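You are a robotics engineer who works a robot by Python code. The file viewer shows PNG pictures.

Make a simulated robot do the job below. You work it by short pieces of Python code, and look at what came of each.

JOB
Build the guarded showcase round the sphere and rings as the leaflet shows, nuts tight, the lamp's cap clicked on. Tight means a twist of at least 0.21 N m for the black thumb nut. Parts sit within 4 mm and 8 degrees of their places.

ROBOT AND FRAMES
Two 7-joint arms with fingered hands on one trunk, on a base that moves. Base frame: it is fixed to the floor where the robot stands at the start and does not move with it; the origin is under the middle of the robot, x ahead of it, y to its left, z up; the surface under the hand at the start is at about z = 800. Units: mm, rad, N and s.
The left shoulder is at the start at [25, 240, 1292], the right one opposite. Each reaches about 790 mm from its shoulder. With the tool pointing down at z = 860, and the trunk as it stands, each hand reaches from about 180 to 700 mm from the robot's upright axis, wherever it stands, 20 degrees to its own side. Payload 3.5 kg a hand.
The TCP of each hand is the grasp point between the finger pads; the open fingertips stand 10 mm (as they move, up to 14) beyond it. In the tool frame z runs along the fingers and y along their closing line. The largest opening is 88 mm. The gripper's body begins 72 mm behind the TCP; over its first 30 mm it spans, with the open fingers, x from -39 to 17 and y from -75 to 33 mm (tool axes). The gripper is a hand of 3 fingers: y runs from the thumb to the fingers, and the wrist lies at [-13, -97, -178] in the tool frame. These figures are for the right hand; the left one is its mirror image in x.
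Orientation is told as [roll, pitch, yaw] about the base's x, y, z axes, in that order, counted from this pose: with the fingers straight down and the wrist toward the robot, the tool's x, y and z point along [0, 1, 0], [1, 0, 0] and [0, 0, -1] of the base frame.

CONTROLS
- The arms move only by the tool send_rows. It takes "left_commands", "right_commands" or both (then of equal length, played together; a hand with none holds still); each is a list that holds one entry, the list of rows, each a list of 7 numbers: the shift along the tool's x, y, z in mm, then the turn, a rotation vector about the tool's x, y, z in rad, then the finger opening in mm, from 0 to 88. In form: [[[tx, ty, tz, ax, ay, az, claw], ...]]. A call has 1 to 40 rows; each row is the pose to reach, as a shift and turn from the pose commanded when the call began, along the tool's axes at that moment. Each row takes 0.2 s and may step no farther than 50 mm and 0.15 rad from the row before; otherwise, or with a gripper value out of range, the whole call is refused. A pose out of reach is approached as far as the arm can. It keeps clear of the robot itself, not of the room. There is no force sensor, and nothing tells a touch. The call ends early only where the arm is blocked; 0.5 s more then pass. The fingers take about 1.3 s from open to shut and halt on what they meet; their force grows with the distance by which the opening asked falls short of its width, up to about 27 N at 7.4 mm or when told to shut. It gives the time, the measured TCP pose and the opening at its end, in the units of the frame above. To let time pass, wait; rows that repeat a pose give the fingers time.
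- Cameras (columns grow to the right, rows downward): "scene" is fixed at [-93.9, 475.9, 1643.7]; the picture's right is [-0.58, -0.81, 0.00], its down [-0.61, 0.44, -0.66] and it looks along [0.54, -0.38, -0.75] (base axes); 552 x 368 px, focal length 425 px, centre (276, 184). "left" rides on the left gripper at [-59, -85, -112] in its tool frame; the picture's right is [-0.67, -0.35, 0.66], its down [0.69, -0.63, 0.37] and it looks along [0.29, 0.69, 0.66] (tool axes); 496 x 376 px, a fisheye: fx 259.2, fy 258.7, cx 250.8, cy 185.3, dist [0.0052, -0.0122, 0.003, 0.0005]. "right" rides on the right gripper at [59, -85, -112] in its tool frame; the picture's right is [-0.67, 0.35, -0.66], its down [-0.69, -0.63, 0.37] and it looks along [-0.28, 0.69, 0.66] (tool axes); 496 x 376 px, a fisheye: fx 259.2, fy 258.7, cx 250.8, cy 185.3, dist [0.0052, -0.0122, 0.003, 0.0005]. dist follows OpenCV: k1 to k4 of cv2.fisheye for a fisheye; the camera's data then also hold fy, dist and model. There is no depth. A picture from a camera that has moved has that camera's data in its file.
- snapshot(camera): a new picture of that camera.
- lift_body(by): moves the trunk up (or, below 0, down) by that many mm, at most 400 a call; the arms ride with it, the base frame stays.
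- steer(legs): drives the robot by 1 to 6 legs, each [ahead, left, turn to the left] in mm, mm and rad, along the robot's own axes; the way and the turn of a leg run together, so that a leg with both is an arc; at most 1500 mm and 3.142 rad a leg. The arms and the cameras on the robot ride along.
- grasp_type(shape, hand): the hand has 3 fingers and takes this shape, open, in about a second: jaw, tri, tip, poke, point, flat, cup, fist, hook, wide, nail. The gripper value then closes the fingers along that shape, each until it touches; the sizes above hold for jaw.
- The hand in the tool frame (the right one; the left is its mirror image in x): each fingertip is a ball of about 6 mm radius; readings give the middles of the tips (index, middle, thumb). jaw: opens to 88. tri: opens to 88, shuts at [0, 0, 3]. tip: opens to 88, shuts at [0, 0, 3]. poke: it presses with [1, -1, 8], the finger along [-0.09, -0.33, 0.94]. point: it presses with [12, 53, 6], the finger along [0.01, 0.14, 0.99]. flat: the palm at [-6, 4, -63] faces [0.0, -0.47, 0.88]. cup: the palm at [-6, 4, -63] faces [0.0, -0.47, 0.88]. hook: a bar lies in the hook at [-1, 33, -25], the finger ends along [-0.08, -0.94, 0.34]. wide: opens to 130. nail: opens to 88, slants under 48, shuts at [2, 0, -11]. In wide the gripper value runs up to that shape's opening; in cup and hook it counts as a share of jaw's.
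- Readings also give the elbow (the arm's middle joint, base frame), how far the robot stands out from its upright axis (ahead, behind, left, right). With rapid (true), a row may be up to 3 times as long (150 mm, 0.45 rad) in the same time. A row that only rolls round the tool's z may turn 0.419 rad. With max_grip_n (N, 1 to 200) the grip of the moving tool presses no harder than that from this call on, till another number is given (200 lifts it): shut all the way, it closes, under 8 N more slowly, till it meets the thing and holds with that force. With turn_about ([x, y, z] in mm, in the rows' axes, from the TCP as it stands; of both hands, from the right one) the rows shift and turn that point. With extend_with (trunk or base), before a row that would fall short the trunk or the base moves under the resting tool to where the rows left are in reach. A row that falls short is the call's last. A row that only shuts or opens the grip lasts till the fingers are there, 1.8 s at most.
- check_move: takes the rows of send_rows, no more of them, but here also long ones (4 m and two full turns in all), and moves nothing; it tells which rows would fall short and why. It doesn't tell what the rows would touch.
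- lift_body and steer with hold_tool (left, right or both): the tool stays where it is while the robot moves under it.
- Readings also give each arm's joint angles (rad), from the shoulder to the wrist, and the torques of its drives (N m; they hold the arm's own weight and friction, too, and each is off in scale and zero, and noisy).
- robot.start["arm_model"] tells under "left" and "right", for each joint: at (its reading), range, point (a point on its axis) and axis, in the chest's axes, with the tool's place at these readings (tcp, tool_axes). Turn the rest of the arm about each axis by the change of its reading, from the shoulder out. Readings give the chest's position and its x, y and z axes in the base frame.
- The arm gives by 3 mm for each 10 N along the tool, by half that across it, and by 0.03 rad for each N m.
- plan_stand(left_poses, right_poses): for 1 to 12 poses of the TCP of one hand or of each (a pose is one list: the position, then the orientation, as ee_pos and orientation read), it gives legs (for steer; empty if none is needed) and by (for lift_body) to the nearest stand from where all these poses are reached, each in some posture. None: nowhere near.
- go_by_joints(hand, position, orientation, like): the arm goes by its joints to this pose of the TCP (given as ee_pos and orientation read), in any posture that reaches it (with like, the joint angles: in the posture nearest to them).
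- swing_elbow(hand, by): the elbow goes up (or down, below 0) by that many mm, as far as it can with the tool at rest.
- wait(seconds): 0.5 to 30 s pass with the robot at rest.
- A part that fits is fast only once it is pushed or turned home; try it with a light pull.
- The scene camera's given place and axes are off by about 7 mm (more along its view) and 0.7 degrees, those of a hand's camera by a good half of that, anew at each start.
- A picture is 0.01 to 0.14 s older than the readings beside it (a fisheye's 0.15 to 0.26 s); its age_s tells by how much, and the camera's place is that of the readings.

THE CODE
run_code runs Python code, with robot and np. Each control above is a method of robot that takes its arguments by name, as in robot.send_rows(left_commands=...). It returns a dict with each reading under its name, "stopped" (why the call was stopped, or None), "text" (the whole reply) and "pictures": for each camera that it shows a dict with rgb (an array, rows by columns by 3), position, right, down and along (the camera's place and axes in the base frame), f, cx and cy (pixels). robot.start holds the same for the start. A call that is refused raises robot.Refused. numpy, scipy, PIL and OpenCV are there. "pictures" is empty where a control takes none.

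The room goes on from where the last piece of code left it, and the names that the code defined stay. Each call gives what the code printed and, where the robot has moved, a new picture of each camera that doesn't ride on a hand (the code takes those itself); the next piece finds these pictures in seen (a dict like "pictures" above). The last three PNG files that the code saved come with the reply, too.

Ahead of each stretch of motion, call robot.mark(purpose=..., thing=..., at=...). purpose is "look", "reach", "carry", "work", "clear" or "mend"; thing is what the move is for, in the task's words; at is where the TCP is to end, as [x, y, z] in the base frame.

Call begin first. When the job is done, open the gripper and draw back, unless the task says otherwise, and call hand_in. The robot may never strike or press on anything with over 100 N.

Request:
begin()

```text
The code runs in /workdir/runs/start0.
t: 0.0
left_ee_pos: [424.2, 195.8, 1083.5]
left_orientation: [0.0, 0.001, 0.001]
left_width: 87.7
left_shape: jaw
left_fingertips: [[-4.7, 48.9, 2.1], [9.1, 49.9, 2.9], [0.0, -50.1, 1.0]]
left_joint angles: [0.435, 0.063, -0.009, 2.262, 1.154, -2.702, 1.29]
left_joint torques: [13.37, 0.53, 0.52, 3.13, 0.2, 0.13, -0.23]
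left_elbow: [168.2, 249.2, 1024.9]
right_ee_pos: [435.0, -196.2, 1106.2]
right_orientation: [0.002, 0.001, 0.0]
right_width: 87.8
right_shape: jaw
right_fingertips: [[5.2, 49.1, 1.2], [-8.1, 50.3, 3.0], [-0.4, -51.0, 1.2]]
right_joint angles: [0.52, 0.117, -0.012, 2.229, 1.358, -2.862, 1.496]
right_joint torques: [8.33, 2.24, 0.96, 2.88, -0.11, 0.12, 0.08]
right_elbow: [195.5, -260.8, 1041.1]
trunk travel left (down, up): [-365.0, 90.0]
robot x, y, heading: [1.2, -2.5, 0.004]
stands out: [499.0, 230.0, 303.0, 311.0]
chest position: [-21.0, -0.4, 1290.0]
chest axes: [[0.9997, 0.0, -0.0248], [0.0, 1.0, 0.0], [0.0248, 0.0, 0.9997]]
at 0 s; pictures: scene
```

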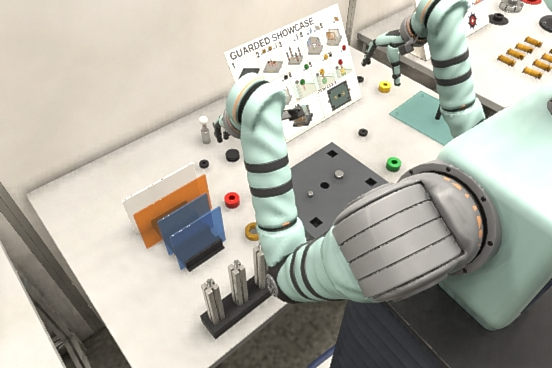

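```python
from PIL import Image
import cv2, json
print(robot.start.keys())
print(robot.start['arm_model'])
P={}
for c in ['scene','left','right']:
    r=robot.snapshot(camera=c)
    p=r['pictures'][c]; P[c]=p
    print({k:v for k,v in p.items() if k!='rgb'})
    im=Image.fromarray(p['rgb']); im.resize((im.width*3,im.height*3),Image.LANCZOS).save(f'{c}.png')
print(r['text'])
```

```text
dict_keys(['stopped', 'text', 't', 'left_ee_pos', 'left_orientation', 'left_width', 'left_shape', 'left_fingertips', 'left_joint angles', 'left_joint torques', 'left_elbow', 'right_ee_pos', 'right_orientation', 'right_width', 'right_shape', 'right_fingertips', 'right_joint angles', 'right_joint torques', 'right_elbow', 'trunk travel left (down, up)', 'robot x, y, heading', 'stands out', 'chest position', 'chest axes', 'pictures', 'arm_model'])
{'left': {'at': [0.43459, 0.06353, -0.0089, 2.26247, 1.15296, -2.70125, 1.29015], 'range': [[-1.15192, 2.96706], [-0.40143, 2.56563], [-2.56563, 2.56563], [0.03491, 2.51327], [-2.86234, 2.86234], [-2.86234, 2.86234], [-3.00197, 3.00197]], 'point': [[37.6, 173.0, 1.1], [46.0, 239.9, 2.9], [83.1, 243.2, -79.4], [195.9, 247.1, -259.7], [261.6, 234.0, -191.0], [346.1, 209.5, -17.7], [380.3, 209.5, -60.8]], 'axis': [[0.0005, -0.9553, -0.2955], [0.9063, -0.1244, 0.4039], [-0.411, -0.0368, 0.9109], [-0.1065, -0.9904, -0.0881], [-0.4351, 0.1261, -0.8915], [-0.9626, -0.2402, -0.1252], [-0.6214, -0.0003, 0.7835]], 'slides': [False, False, False, False, False, False, False], 'tcp': [447.4, 196.8, -193.1], 'tool_axes': [[-0.0003, 1.0, 0.0001], [0.9997, 0.0003, 0.0248], [0.0248, 0.0001, -0.9997]]}, 'right': {'at': [0.52063, 0.11781, -0.01134, 2.22844, 1.35769, -2.86321, 1.49557], 'range': [[-1.15192, 2.96706], [-0.40143, 2.56563], [-2.56563, 2.56563], [0.03491,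 2.51327], [-2.86234, 2.86234], [-2.86234, 2.86234], [-3.00197, 3.00197]], 'point': [[37.6, -173.0, 1.2], [47.5, -239.6, 3.7], [91.9, -246.7, -74.7], [220.3, -258.8, -243.9], [282.0, -241.9, -172.4], [356.9, -208.2, 3.8], [391.1, -208.2, -39.3]], 'axis': [[-0.0005, -0.9553, 0.2955], [-0.8666, -0.147, -0.4768], [0.4908, -0.079, -0.8677], [0.0997, -0.9842, 0.146], [0.3851, 0.1735, 0.9064], [0.9874, -0.0646, 0.1447], [0.6214, 0.0005, -0.7835]], 'slides': [False, False, False, False, False, False, False], 'tcp': [458.1, -195.5, -171.6], 'tool_axes': [[-0.0006, 1.0, 0.0001], [0.9997, 0.0006, 0.0248], [0.0248, 0.0001, -0.9997]]}}
{'position': array([ -93.9,  475.9, 1643.7]), 'right': array([-0.5802, -0.8145,  0.    ]), 'down': array([-0.611 ,  0.4352, -0.6613]), 'along': array([ 0.5386, -0.3837, -0.7501]), 'f': 424.9, 'cx': 276.0, 'cy': 184.0, 'age_s': 0.082}
{'position': array([ 337.3,  139.3, 1196.4]), 'right': array([-0.3479, -0.6708, -0.655 ]), 'down': array([-0.6317,  0.684 , -0.3649]), 'along': array([ 0.6927,  0.2869, -0.6617]), 'f': 259.2, 'cx': 250.8, 'cy': 185.3, 'fy': 258.7, 'dist': array([ 0.0052, -0.0122,  0.003 ,  0.0005]), 'model': 'fisheye', 'age_s': 0.243}
{'position': array([ 349.5, -137. , 1216.3]), 'right': array([ 0.3496, -0.6699,  0.6549]), 'down': array([-0.629 , -0.6859, -0.3659]), 'along': array([ 0.6944, -0.2839, -0.6612]), 'f': 259.2, 'cx': 250.8, 'cy': 185.3, 'fy': 258.7, 'dist': array([ 0.0052, -0.0122,  0.003 ,  0.0005]), 'model': 'fisheye', 'age_s': 0.176}
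taken
at 0 s; pictures: scene.png, left.png, right.png
```

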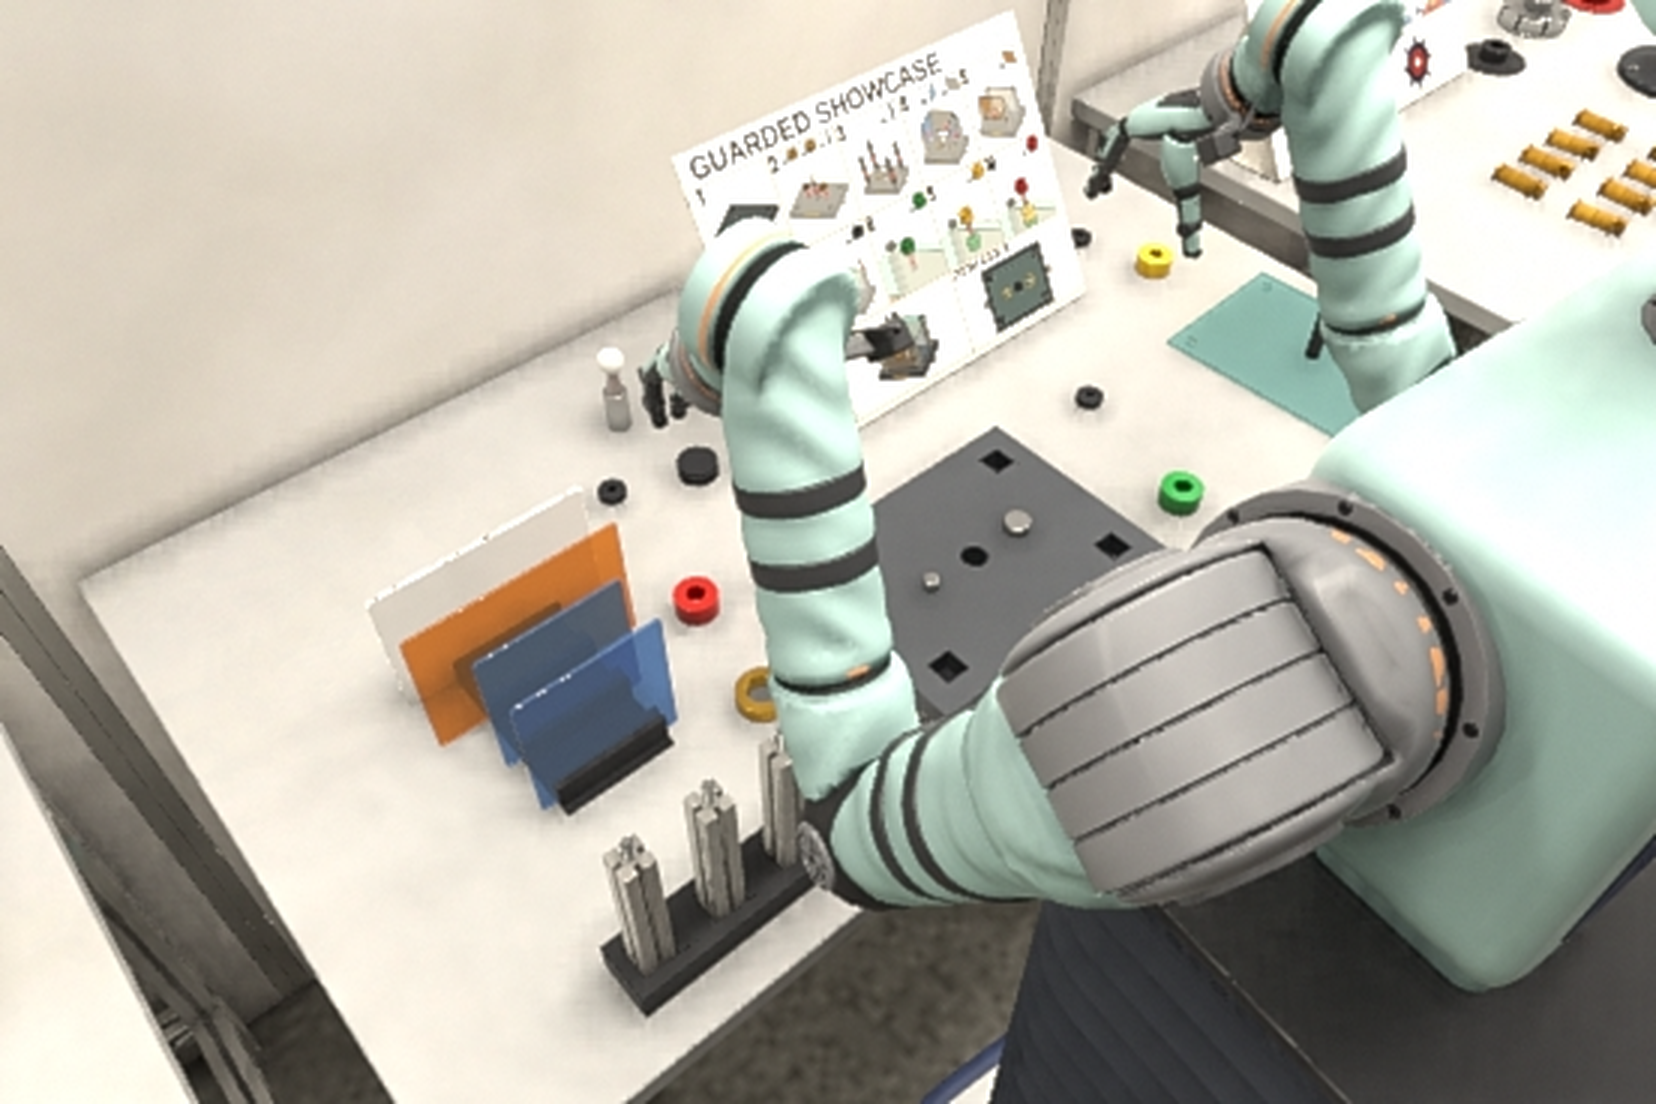

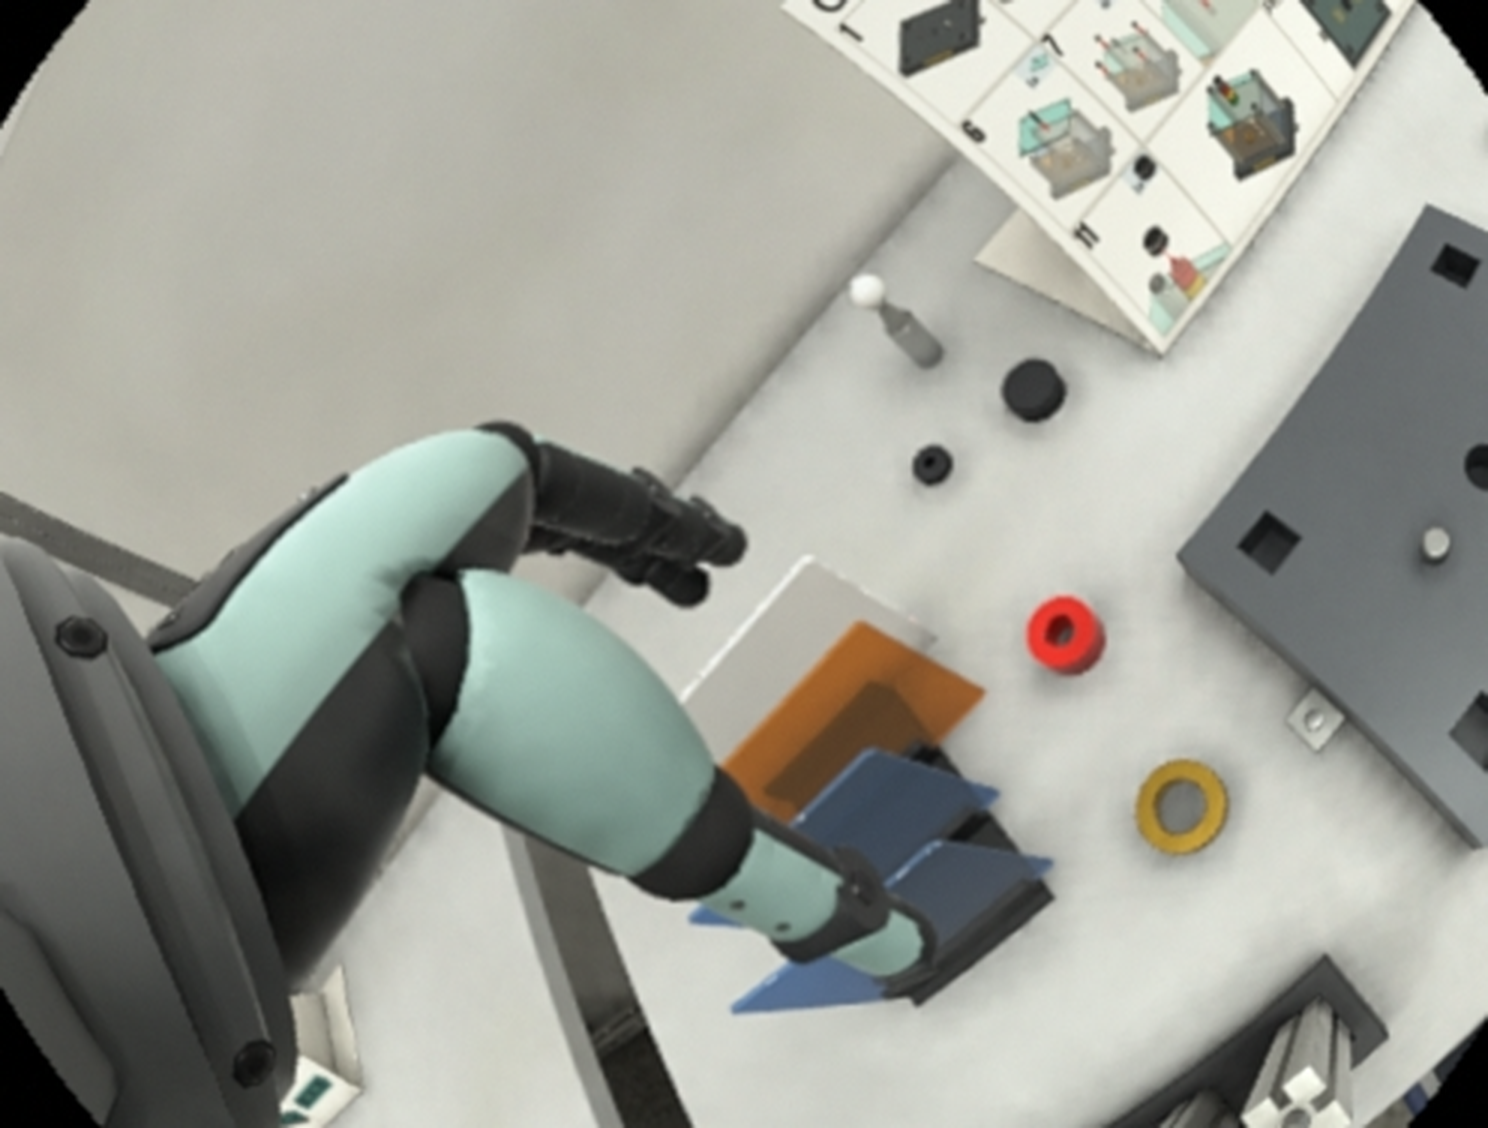

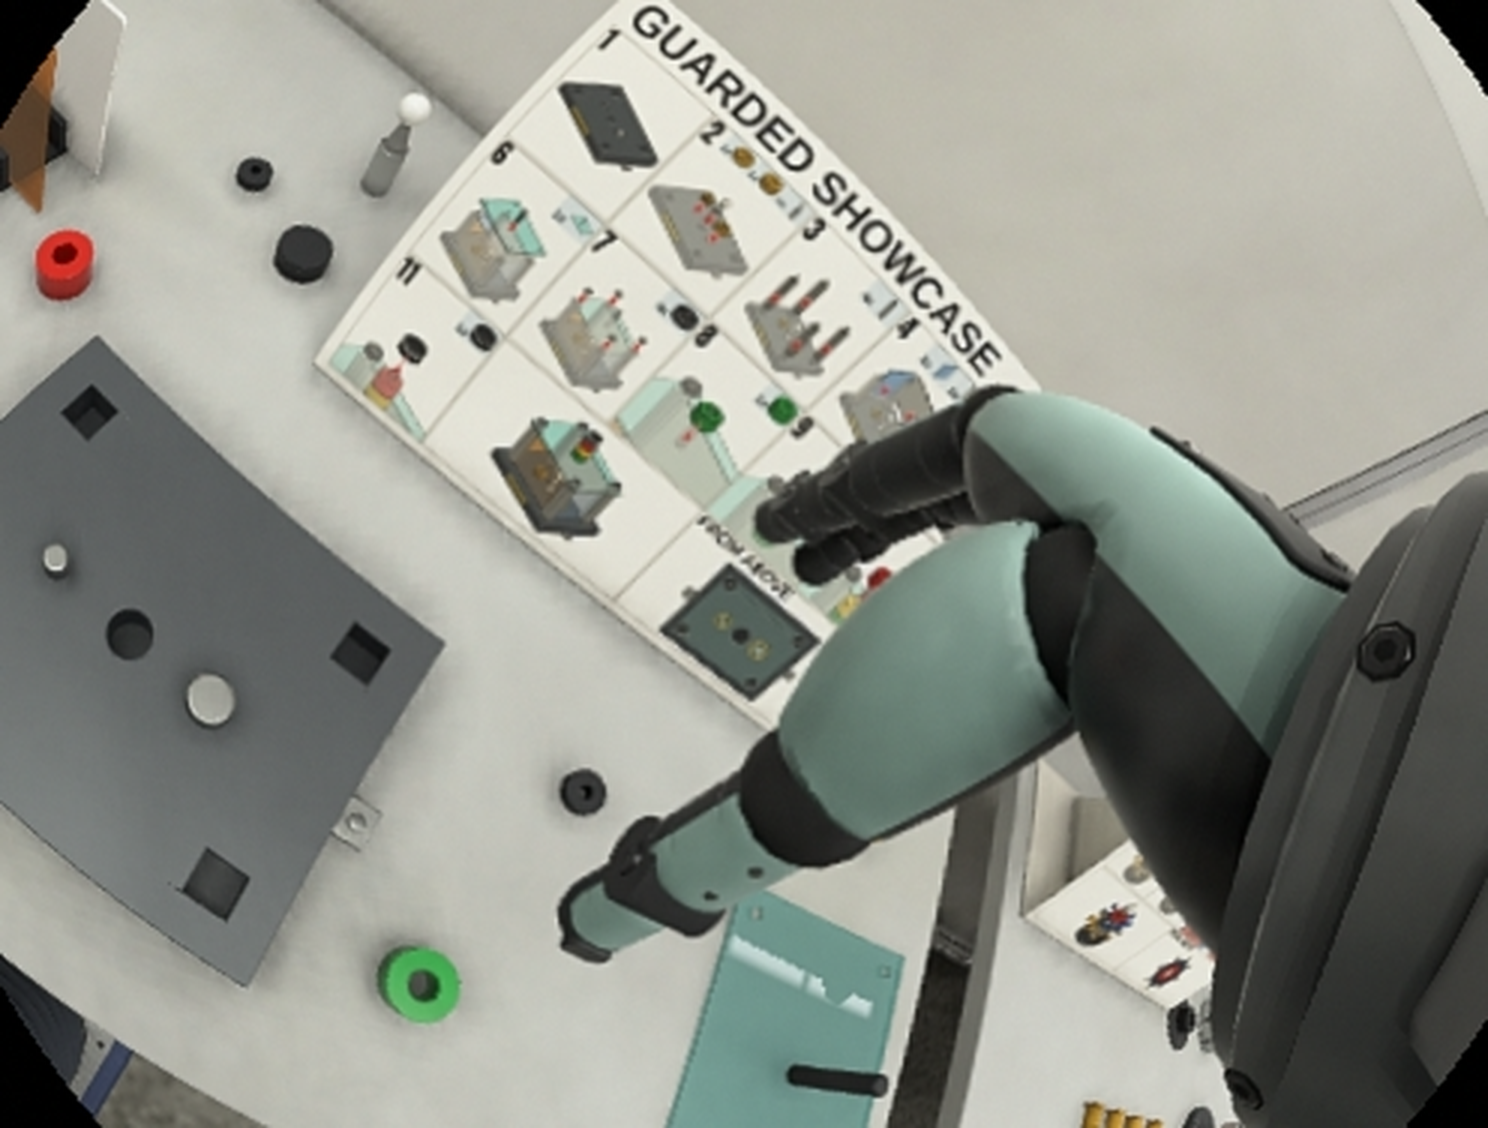

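```python
from scipy.spatial.transform import Rotation as Rot
from PIL import ImageDraw
def camR(p): return np.array([p['right'],p['down'],p['along']])
def proj(p,X):
    X=np.asarray(X,float); c=(X-p['position'])@camR(p).T
    if p.get('model')=='fisheye':
        r=np.hypot(c[...,0],c[...,1]); th=np.arctan2(r,c[...,2]); k=p['dist']
        td=th*(1+k[0]*th**2+k[1]*th**4+k[2]*th**6+k[3]*th**8)
        s=td/np.maximum(r,1e-9)
        return np.stack([p['cx']+p['f']*c[...,0]*s,p['cy']+p['fy']*c[...,1]*s],-1)
    return np.stack([p['cx']+p['f']*c[...,0]/c[...,2],p['cy']+p['f']*c[...,1]/c[...,2]],-1)
def ray(p,u,v):
    if p.get('model')=='fisheye':
        x=(u-p['cx'])/p['f']; y=(v-p['cy'])/p['fy']; td=np.hypot(x,y); th=td; k=p['dist']
        for i in range(20): th=td/(1+k[0]*th**2+k[1]*th**4+k[2]*th**6+k[3]*th**8)
        d=np.array([x/td*np.sin(th),y/td*np.sin(th),np.cos(th)])
    else:
        d=np.array([(u-p['cx'])/p['f'],(v-p['cy'])/p['f'],1.]); d/=np.linalg.norm(d)
    return d@camR(p)
def onz(p,u,v,z):
    d=ray(p,u,v); return p['position']+d*(z-p['position'][2])/d[2]
def tri(obs):
    A=np.zeros((3,3));b=np.zeros(3)
    for p,u,v in obs:
        d=ray(p,u,v);M=np.eye(3)-np.outer(d,d);A+=M;b+=M@p['position']
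    X=np.linalg.solve(A,b)
    return X,[np.round(proj(p,X)-[u,v],1) for p,u,v in obs]
def s3(u,v,s=3): return ((u+.5)/s-.5,(v+.5)/s-.5)
def plane(p,O,ex,ey,w,h,s):
    a,b=np.meshgrid((np.arange(int(w*s))+.5)/s,(np.arange(int(h*s))+.5)/s)
    X=np.array(O)+a[...,None]*np.array(ex)+b[...,None]*np.array(ey)
    uv=proj(p,X).astype(np.float32)
    return cv2.remap(p['rgb'],uv[...,0],uv[...,1],cv2.INTER_CUBIC)
def top(p,z,x0,x1,y0,y1,s=2,grid=50,name=None):
    im=Image.fromarray(plane(p,[x1,y1,z],[0,-1,0],[-1,0,0],y1-y0,x1-x0,s))
    d=ImageDraw.Draw(im)
    if grid:
        for x in np.arange(np.ceil(x0/grid)*grid,x1+1e-6,grid):
            d.text((2,(x1-x)*s),str(int(x)),fill=(255,0,0))
            for y in np.arange(np.ceil(y0/grid)*grid,y1+1e-6,grid):
                u,v=(y1-y)*s,(x1-x)*s
                d.line([u-3,v,u+3,v],fill=(255,0,0));d.line([u,v-3,u,v+3],fill=(255,0,0))
        for y in np.arange(np.ceil(y0/grid)*grid,y1+1e-6,grid): d.text(((y1-y)*s,2),str(int(y)),fill=(255,0,0))
    if name: im.save(name)
    return im
S,L,R=P['scene'],P['left'],P['right']
np.set_printoptions(precision=2,suppress=True,linewidth=150)
T={'leaf TL':[(S,672,157),(L,783,7)],
'leaf BL':[(L,1163,354),(R,314,362)],
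'sphere':[(S,611,360),(L,867,290),(R,414,108)],
'cap':[(S,698,462),(L,1034,388),(R,304,251)],
'nut1':[(S,612,489),(L,932,462),(R,255,171)],
'red':[(S,696,593),(L,1060,630),(R,66,252)],
'base FL':[(L,1177,555),(R,98,337)],
'base FR':[(S,997,427),(L,1428,205),(R,444,643)],
'peg small':[(S,931,579),(L,1436,543),(R,55,557)],
'peg big':[(S,1017,521),(R,211,699)],
'green':[(S,1181,488),(R,423,986)],
'nut2':[(S,1089,394),(R,585,792)],
}
for k,o in T.items(): print(k,*tri([(p,*s3(u,v)) for p,u,v in o]))
top(S,800,150,850,-600,700,s=1.2,name='a.png');top(L,800,150,850,-600,700,s=1.2,name='b.png');top(R,800,150,850,-600,700,s=1.2,name='c.png')
```

```text
leaf TL [ 759.28   27.08 1063.91] [array([ 0.8, -0.7]), array([-0.4,  1.4])]
leaf BL [617.82   8.44 806.3 ] [array([-1. , -0.9]), array([-0.8,  0.9])]
sphere [768.15 109.44 881.93] [array([-0.2, -1.6]), array([-0.1,  0.8]), array([-1.,  1.])]
cap [670.34  80.73 808.15] [array([ 0.3, -0.5]), array([-1.4, -0. ]), array([-0.8,  1.2])]
nut1 [687.32 163.18 807.47] [array([ 0.1, -0.6]), array([-1. ,  0.2]), array([-0.6,  1.1])]
red [528.85 169.61 816.89] [array([ 0. , -0.3]), array([-1.2, -0.5]), array([-0.8,  1.2])]
base FL [509.06  96.87 825.94] [array([-0.9, -0.9]), array([-0.8,  0.9])]
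base FR [ 534.35 -169.56  824.24] [array([ 1. , -1.5]), array([-2.2,  1.1]), array([-1.5,  1.7])]
peg small [412.78   6.78 835.01] [array([ 1.3, -0.2]), array([-2.8, -0.2]), array([-0.9,  0.8])]
peg big [426.69 -97.02 827.62] [array([0.2, 0.1]), array([ 0. , -0.4])]
green [ 384.68 -267.29  802.82] [array([1.3, 0. ]), array([-0.5, -2.1])]
nut2 [ 541.62 -298.15  788.64] [array([0.2, 0. ]), array([-0.1, -0.3])]
at 0 s; pictures: a.png, b.png, c.png
```

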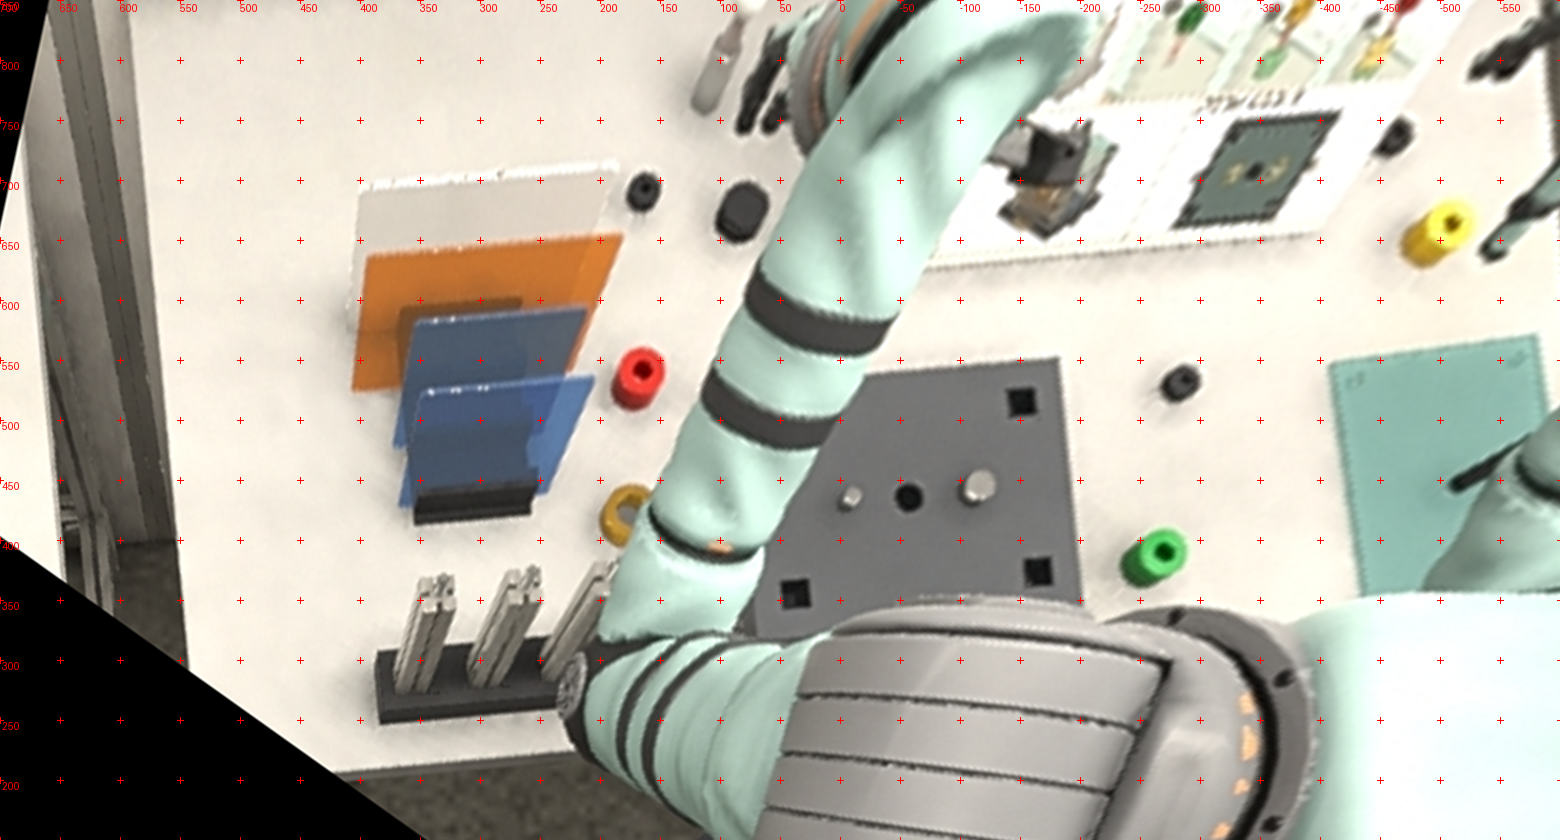

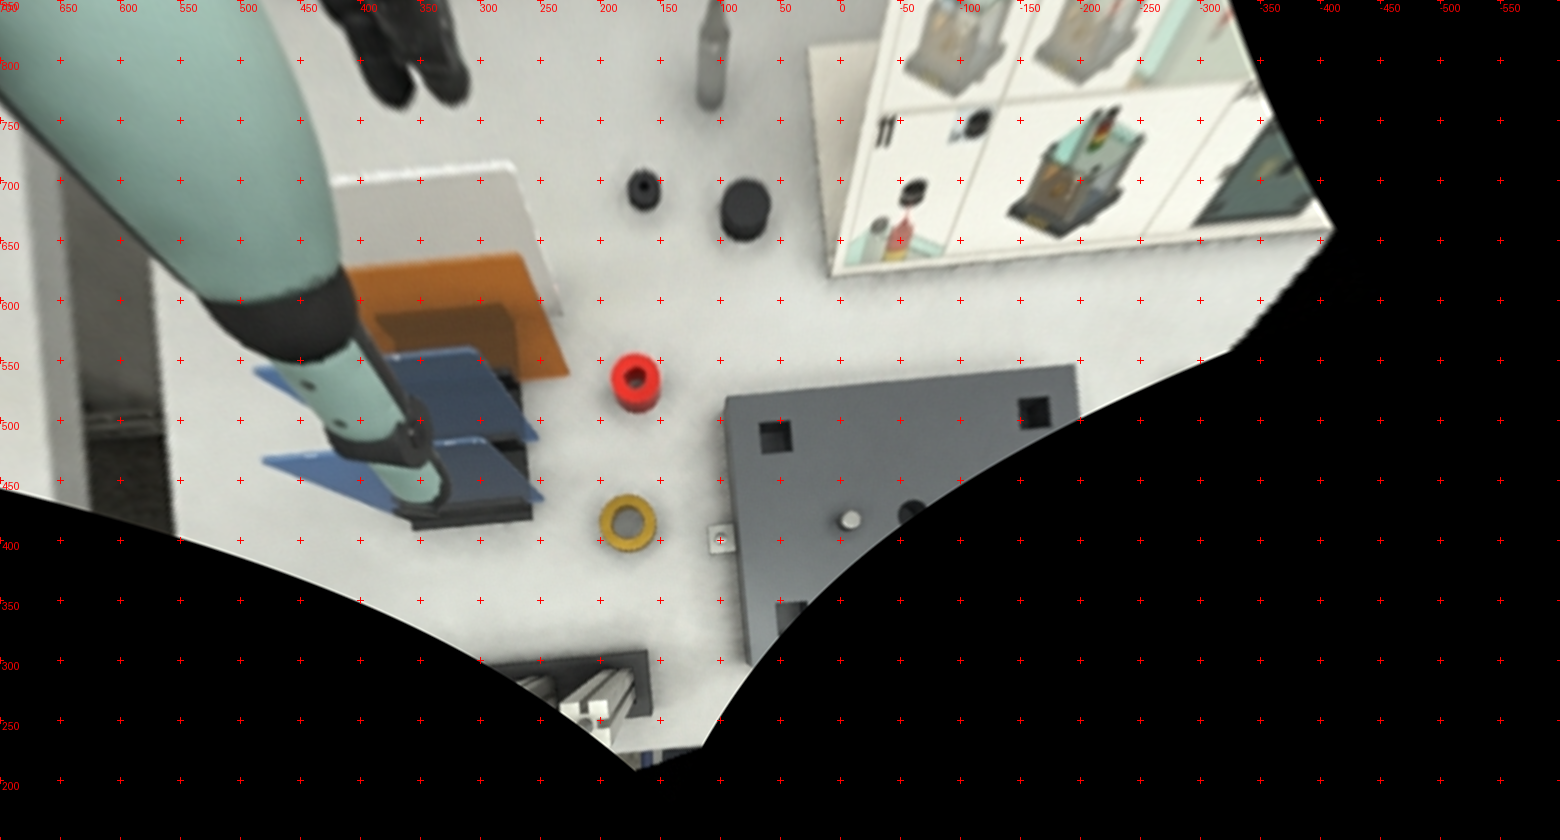

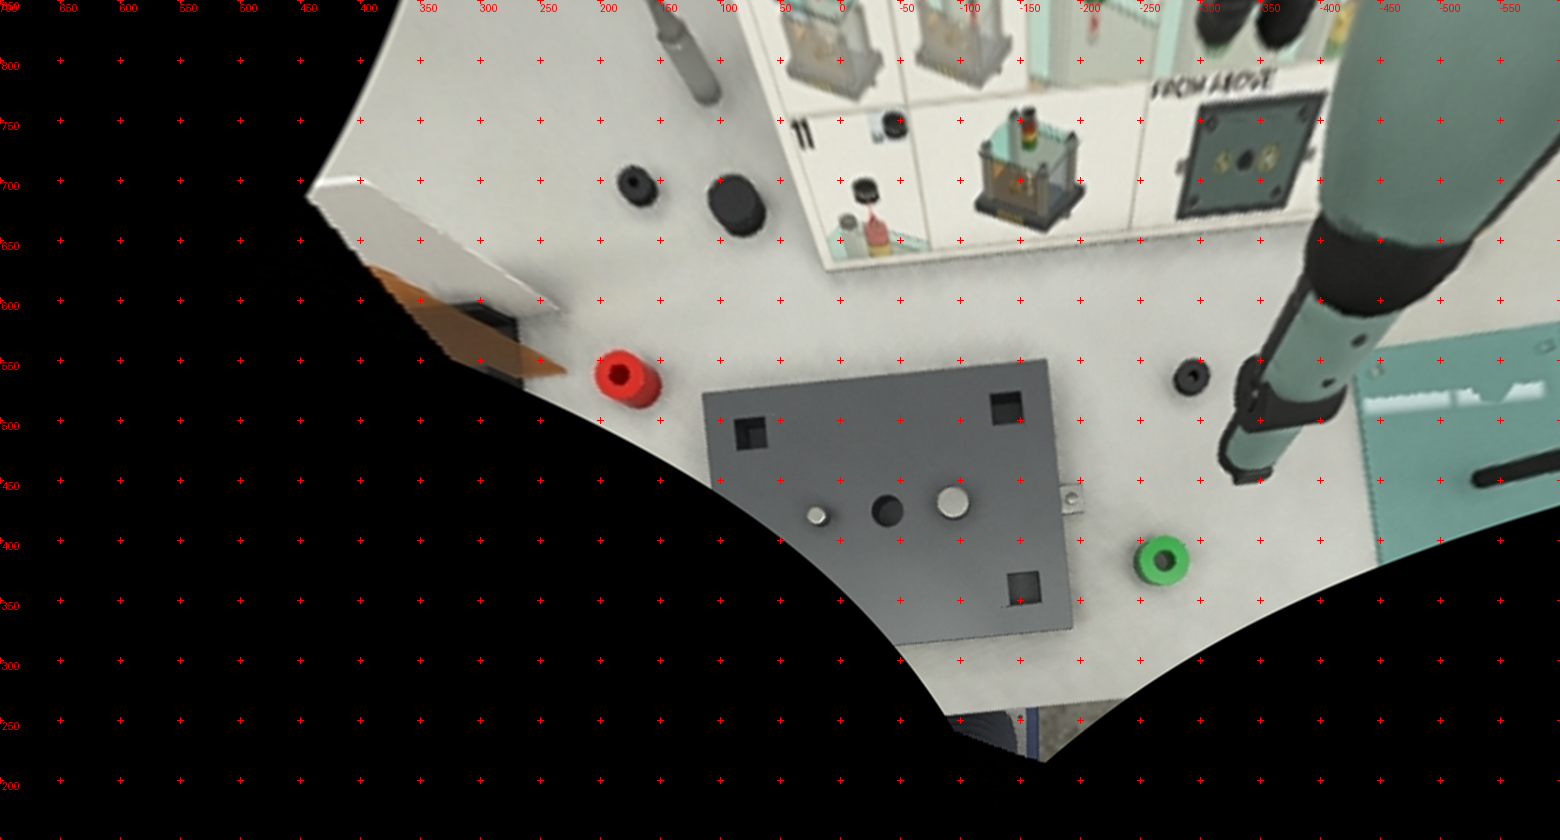

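```python
def snap(c,n=1):
    ps=[robot.snapshot(camera=c)['pictures'][c] for i in range(n)]
    p=dict(ps[-1]); p['rgb']=np.round(np.mean([q['rgb'].astype(float) for q in ps],0)).astype(np.uint8); return p
S0,L0,R0=snap('scene',5),snap('left',5),snap('right',5)
TL=np.array([759.28,27.08,1063.91]);BL=np.array([617.82,8.44,806.3])
ey=BL-TL;H=np.linalg.norm(ey);ey/=H
ex=np.array([np.sin(.095),-np.cos(.095),0]); ex-=ey*(ex@ey);ex/=np.linalg.norm(ex)
print(H)
for n,p in zip('abc',[S0,L0,R0]):
    Image.fromarray(plane(p,TL-ex*10-ey*10,ex,ey,440,320,3.6)).save(n+'.png')
```

```text
294.4847929859877
at 0 s; pictures: a.png, b.png, c.png
```

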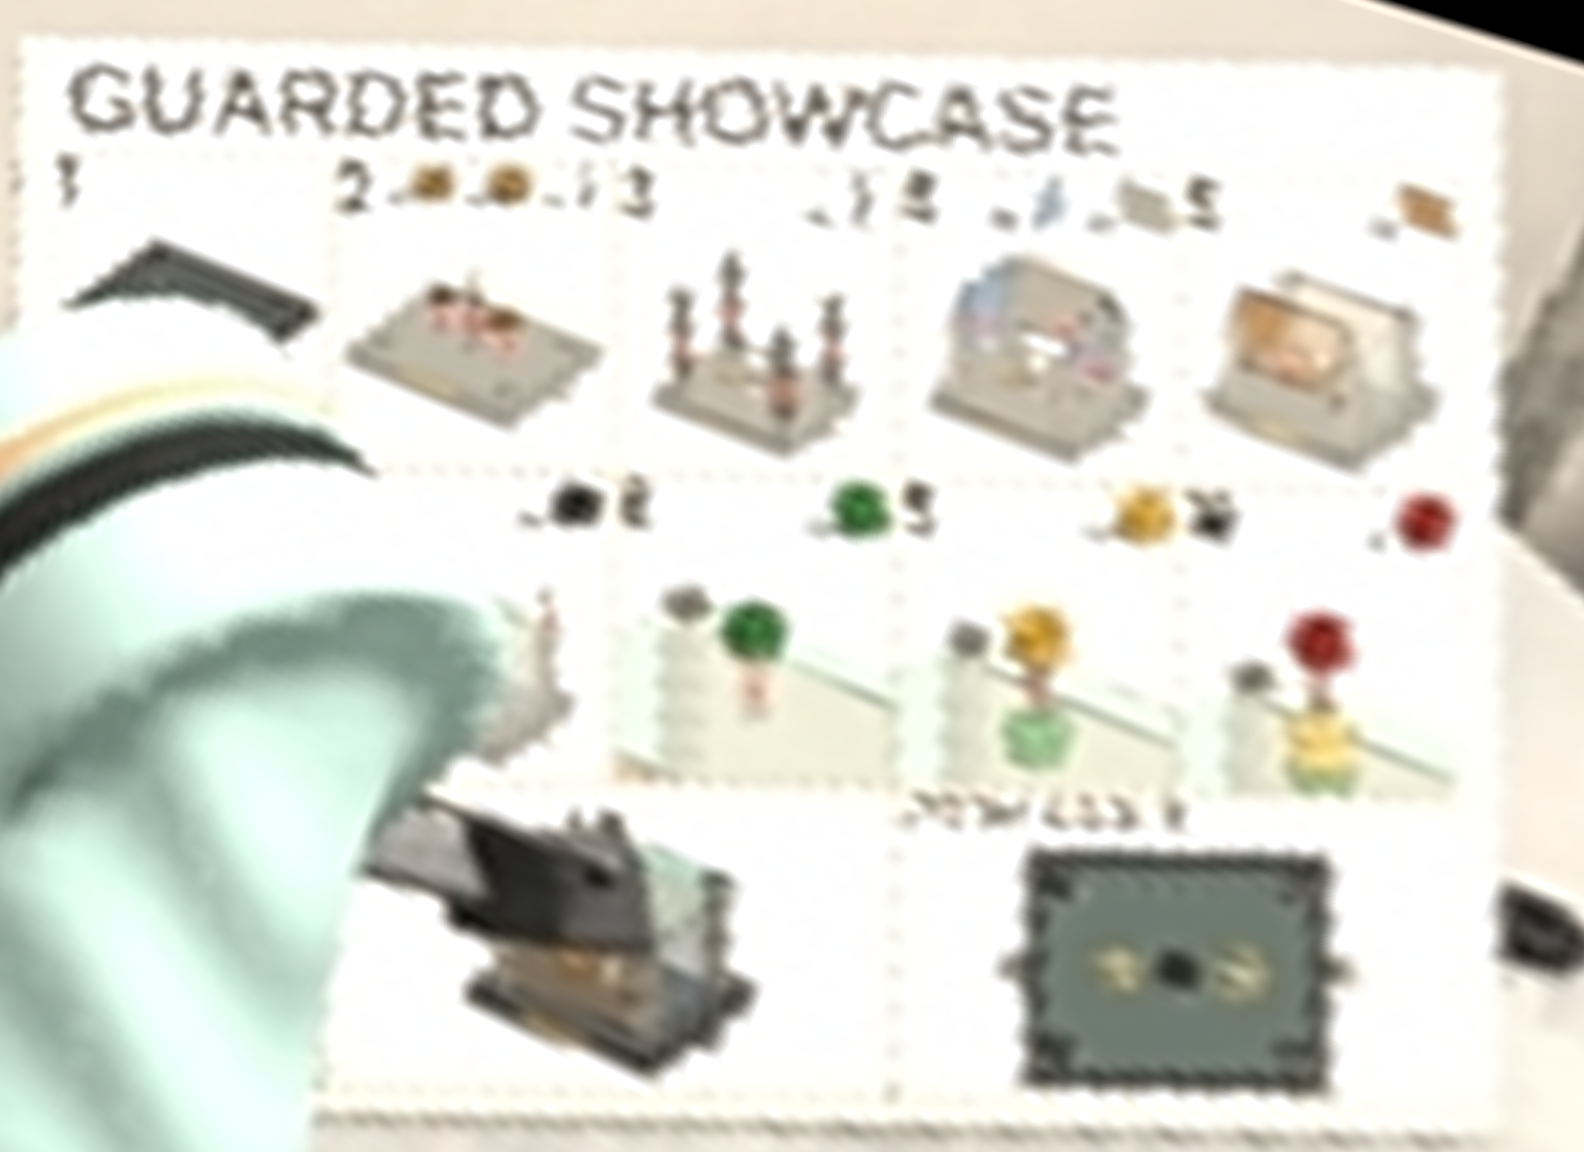

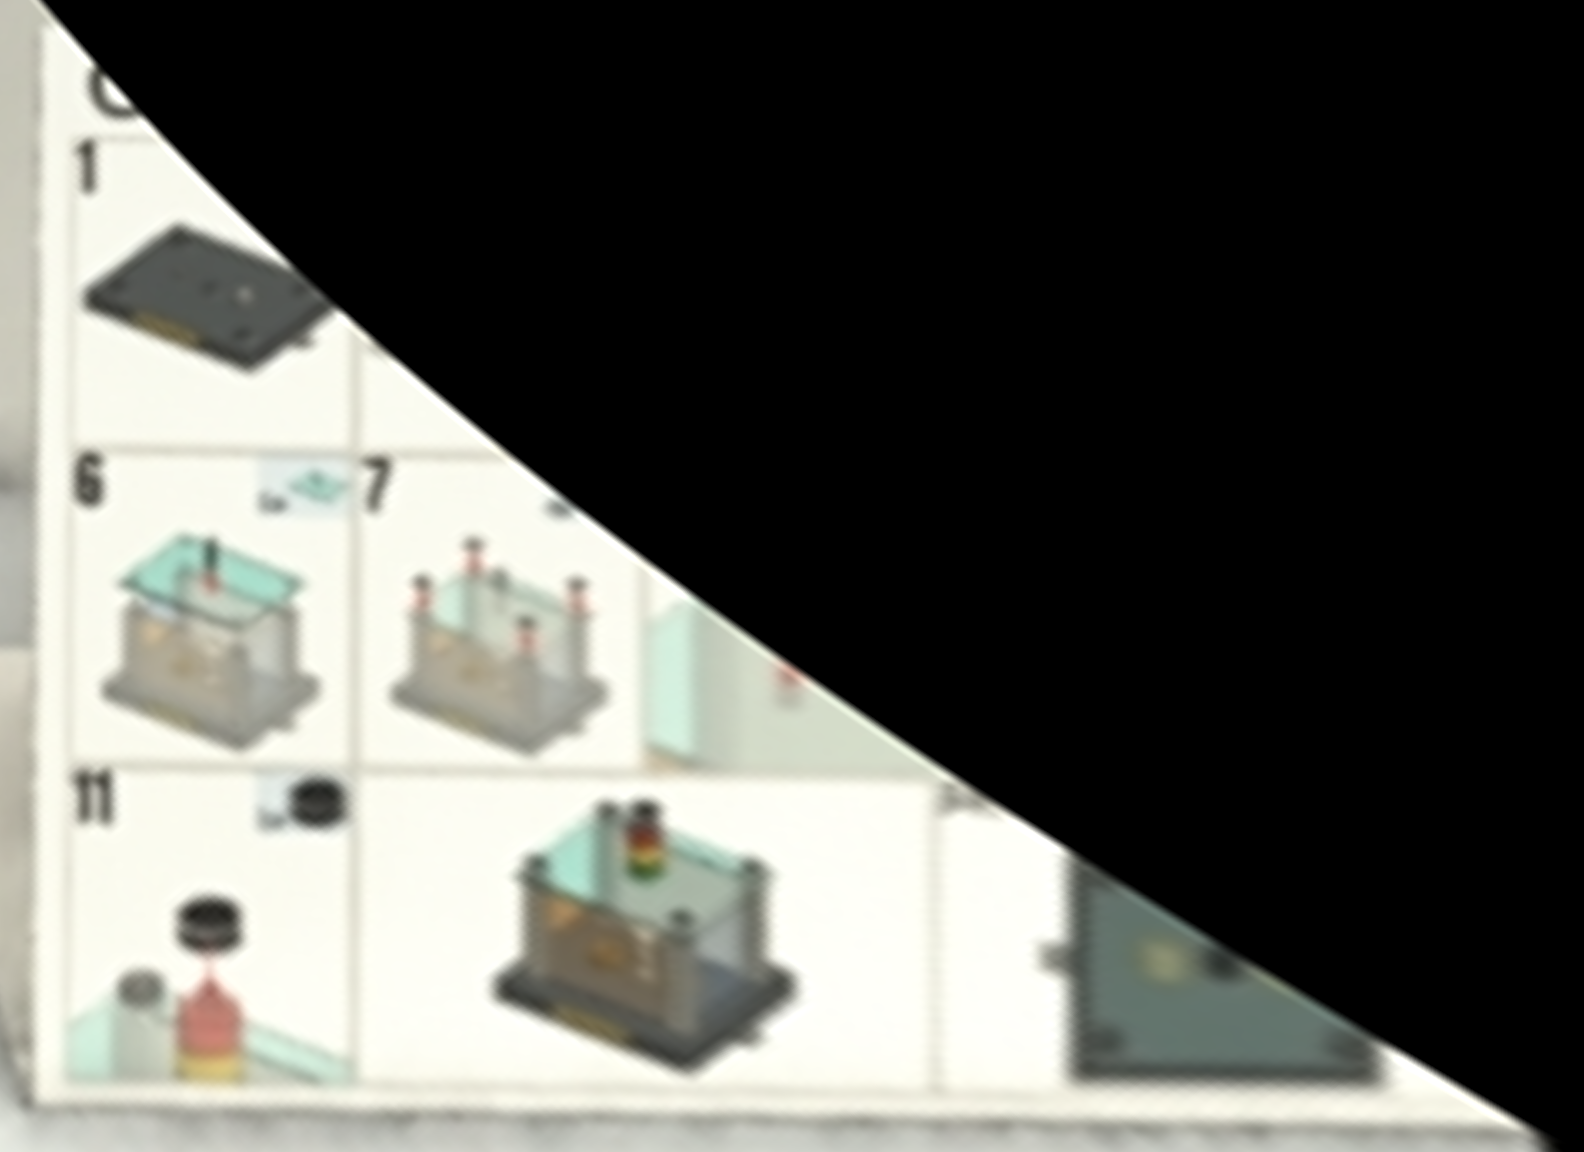

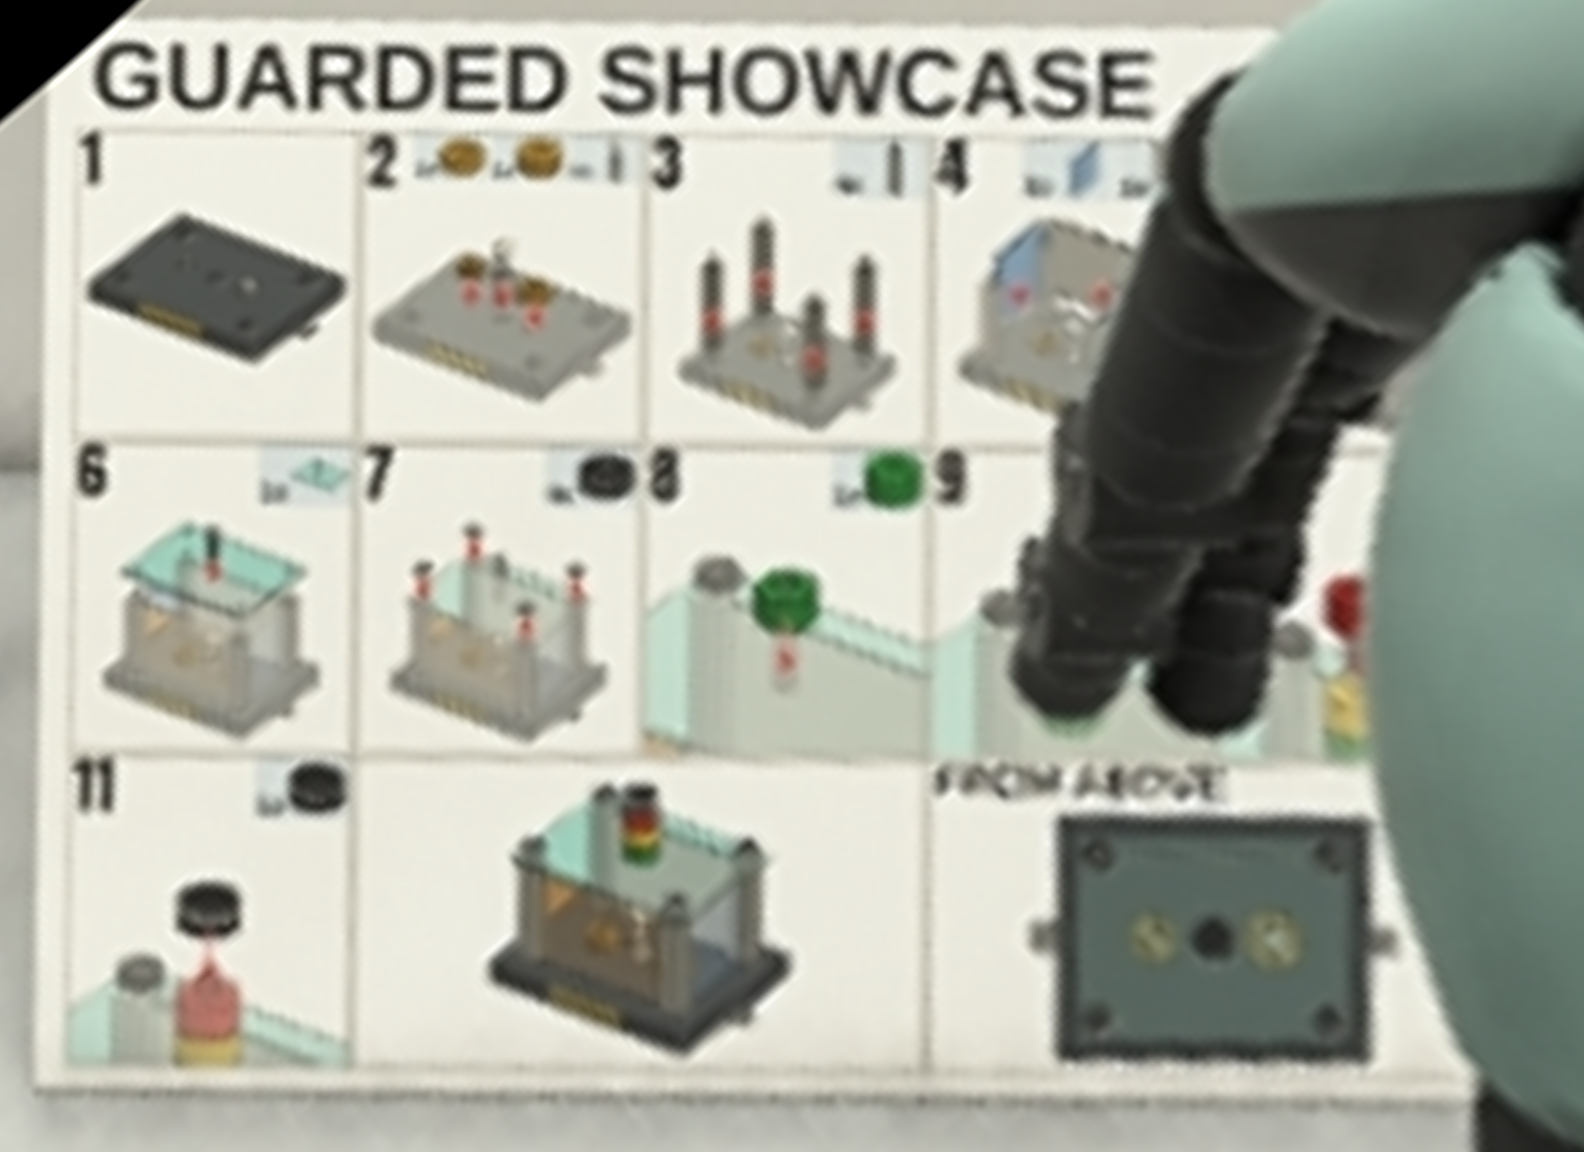

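```python
from scipy.optimize import least_squares
R00=np.array([[0,1,0],[1,0,0],[0,0,-1.]]).T
def RO(o): return Rot.from_euler('xyz',o).as_matrix()@R00
def OR(Rm): return Rot.from_matrix(Rm@R00.T).as_euler('xyz')
AM=robot.start['arm_model']
ST=dict(robot.start)
def fk(h,q,st=None,chest=None):
    st=st or ST; m=AM[h]; Rm=np.eye(3); t=np.zeros(3); pts=[]
    for i in range(7):
        a=np.array(m['axis'][i]);p=np.array(m['point'][i]); pts.append(Rm@p+t)
        Ri=Rot.from_rotvec(a/np.linalg.norm(a)*(q[i]-m['at'][i])).as_matrix()
        t=Rm@(p-Ri@p)+t; Rm=Rm@Ri
    C=np.array(st['chest axes']).T; c=np.array(st['chest position'])
    if chest is not None: c,C=chest
    return C@(Rm@np.array(m['tcp'])+t)+c, C@Rm@np.array(m['tool_axes']).T, np.array(pts)@C.T+c
def ik(h,pos,Rm,q0,chest=None,w=0.02):
    lo,hi=np.array(AM[h]['range']).T
    q0=np.clip(q0,lo+1e-3,hi-1e-3)
    def f(q):
        p,Rr,_=fk(h,q,chest=chest); return np.r_[(p-pos)/10,Rot.from_matrix(Rr@Rm.T).as_rotvec()*30,w*(q-q0)]
    s=least_squares(f,q0,bounds=(lo,hi),max_nfev=60); r=f(s.x)
    return s.x,np.linalg.norm(r[:3])*10,np.linalg.norm(r[3:6])/30
for h in ['left','right']:
    p,Rm,pts=fk(h,ST[h+'_joint angles']);print(p,OR(Rm),'\n',pts)
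CMD={h:(np.array(ST[h+'_ee_pos']),RO(ST[h+'_orientation'])) for h in ['left','right']}
def rowfor(h,pos,Rm,w,base=None):
    p0,Rr=base or CMD[h]
    return list(map(float,np.r_[Rr.T@(np.array(pos)-p0),Rot.from_matrix(Rr.T@Rm).as_rotvec(),w]))
def chk(h,poses,w=60):
    r=robot.check_move(**{h+'_commands':[[rowfor(h,p,RO(o),w) for p,o in poses]]}); return r['text']
print(chk('left',[([415,177,810],[0,0,0]),([427,-95,900],[0,0,0]),([427,-95,830],[0,0,0])]))
print(chk('left',[([768,109,940],[0,0,0]),([768,109,850],[0,0,0])]))
print(chk('left',[([768,109,940],[0,-0.4,0]),([768,109,850],[0,-0.4,0])]))
print(chk('right',[([730,-450,900],[0,0,-.5]),([730,-450,810],[0,0,-.5])]))
print(robot.plan_stand(left_poses=[[768,109,850,0,0,0],[420,-43,860,0,0,0],[280,240,900,0,0,0]])['text'])
```

```text
[ 421.5   196.12 1085.86] [ 0.  0. -0.] 
 [[  16.62  172.6  1290.17]
 [  25.07  239.5  1291.76]
 [  60.14  242.75 1208.58]
 [ 168.5   246.52 1025.57]
 [ 235.89  233.42 1092.61]
 [ 324.67  208.96 1263.76]
 [ 357.77  208.91 1219.81]]
[ 432.48 -195.21 1106.95] [0. 0. 0.] 
 [[  16.62 -173.4  1290.27]
 [  26.57 -240.   1292.52]
 [  68.95 -247.04 1213.  ]
 [ 192.99 -258.97 1040.57]
 [ 256.45 -242.05 1110.51]
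 [ 335.71 -208.37 1284.8 ]
 [ 368.82 -208.25 1240.86]]
every row is in reach
left fingertips at the last pose, as now bent (base frame): [[474.0, -99.0, 830.0], [475.0, -85.0, 829.0], [375.0, -94.0, 831.0]]
left hand would fall short: row 1, 2 (row 1: the arm is stretched; short by 80.0 mm and 0.0 rad; the last pose is in reach with the trunk moved by -300.0 mm; with extend_with the robot looks for a place from which the rows are in reach)
left fingertips at the last pose, as now bent (base frame): [[815.0, 105.0, 850.0], [816.0, 119.0, 849.0], [716.0, 110.0, 851.0]]
left hand would fall short: row 1, 2 (row 1: the arm is stretched; short by 41.0 mm and 0.035 rad; the last pose is in reach with the trunk moved by -200.0 mm; with extend_with the robot looks for a place from which the rows are in reach)
left fingertips at the last pose, as now bent (base frame): [[812.0, 105.0, 869.0], [813.0, 119.0, 869.0], [721.0, 110.0, 832.0]]
right hand would fall short: row 1, 2 (row 1: the arm is stretched; short by 84.0 mm and 0.087 rad; the last pose is in reach with the trunk moved by -250.0 mm; with extend_with the robot looks for a place from which the rows are in reach)
right fingertips at the last pose, as now bent (base frame): [[774.0, -469.0, 809.0], [768.0, -482.0, 808.0], [685.0, -426.0, 810.0]]
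legs: [[0.0, 0.0, -1.047]]
by: 0.0
at 0 s; pictures: scene
```

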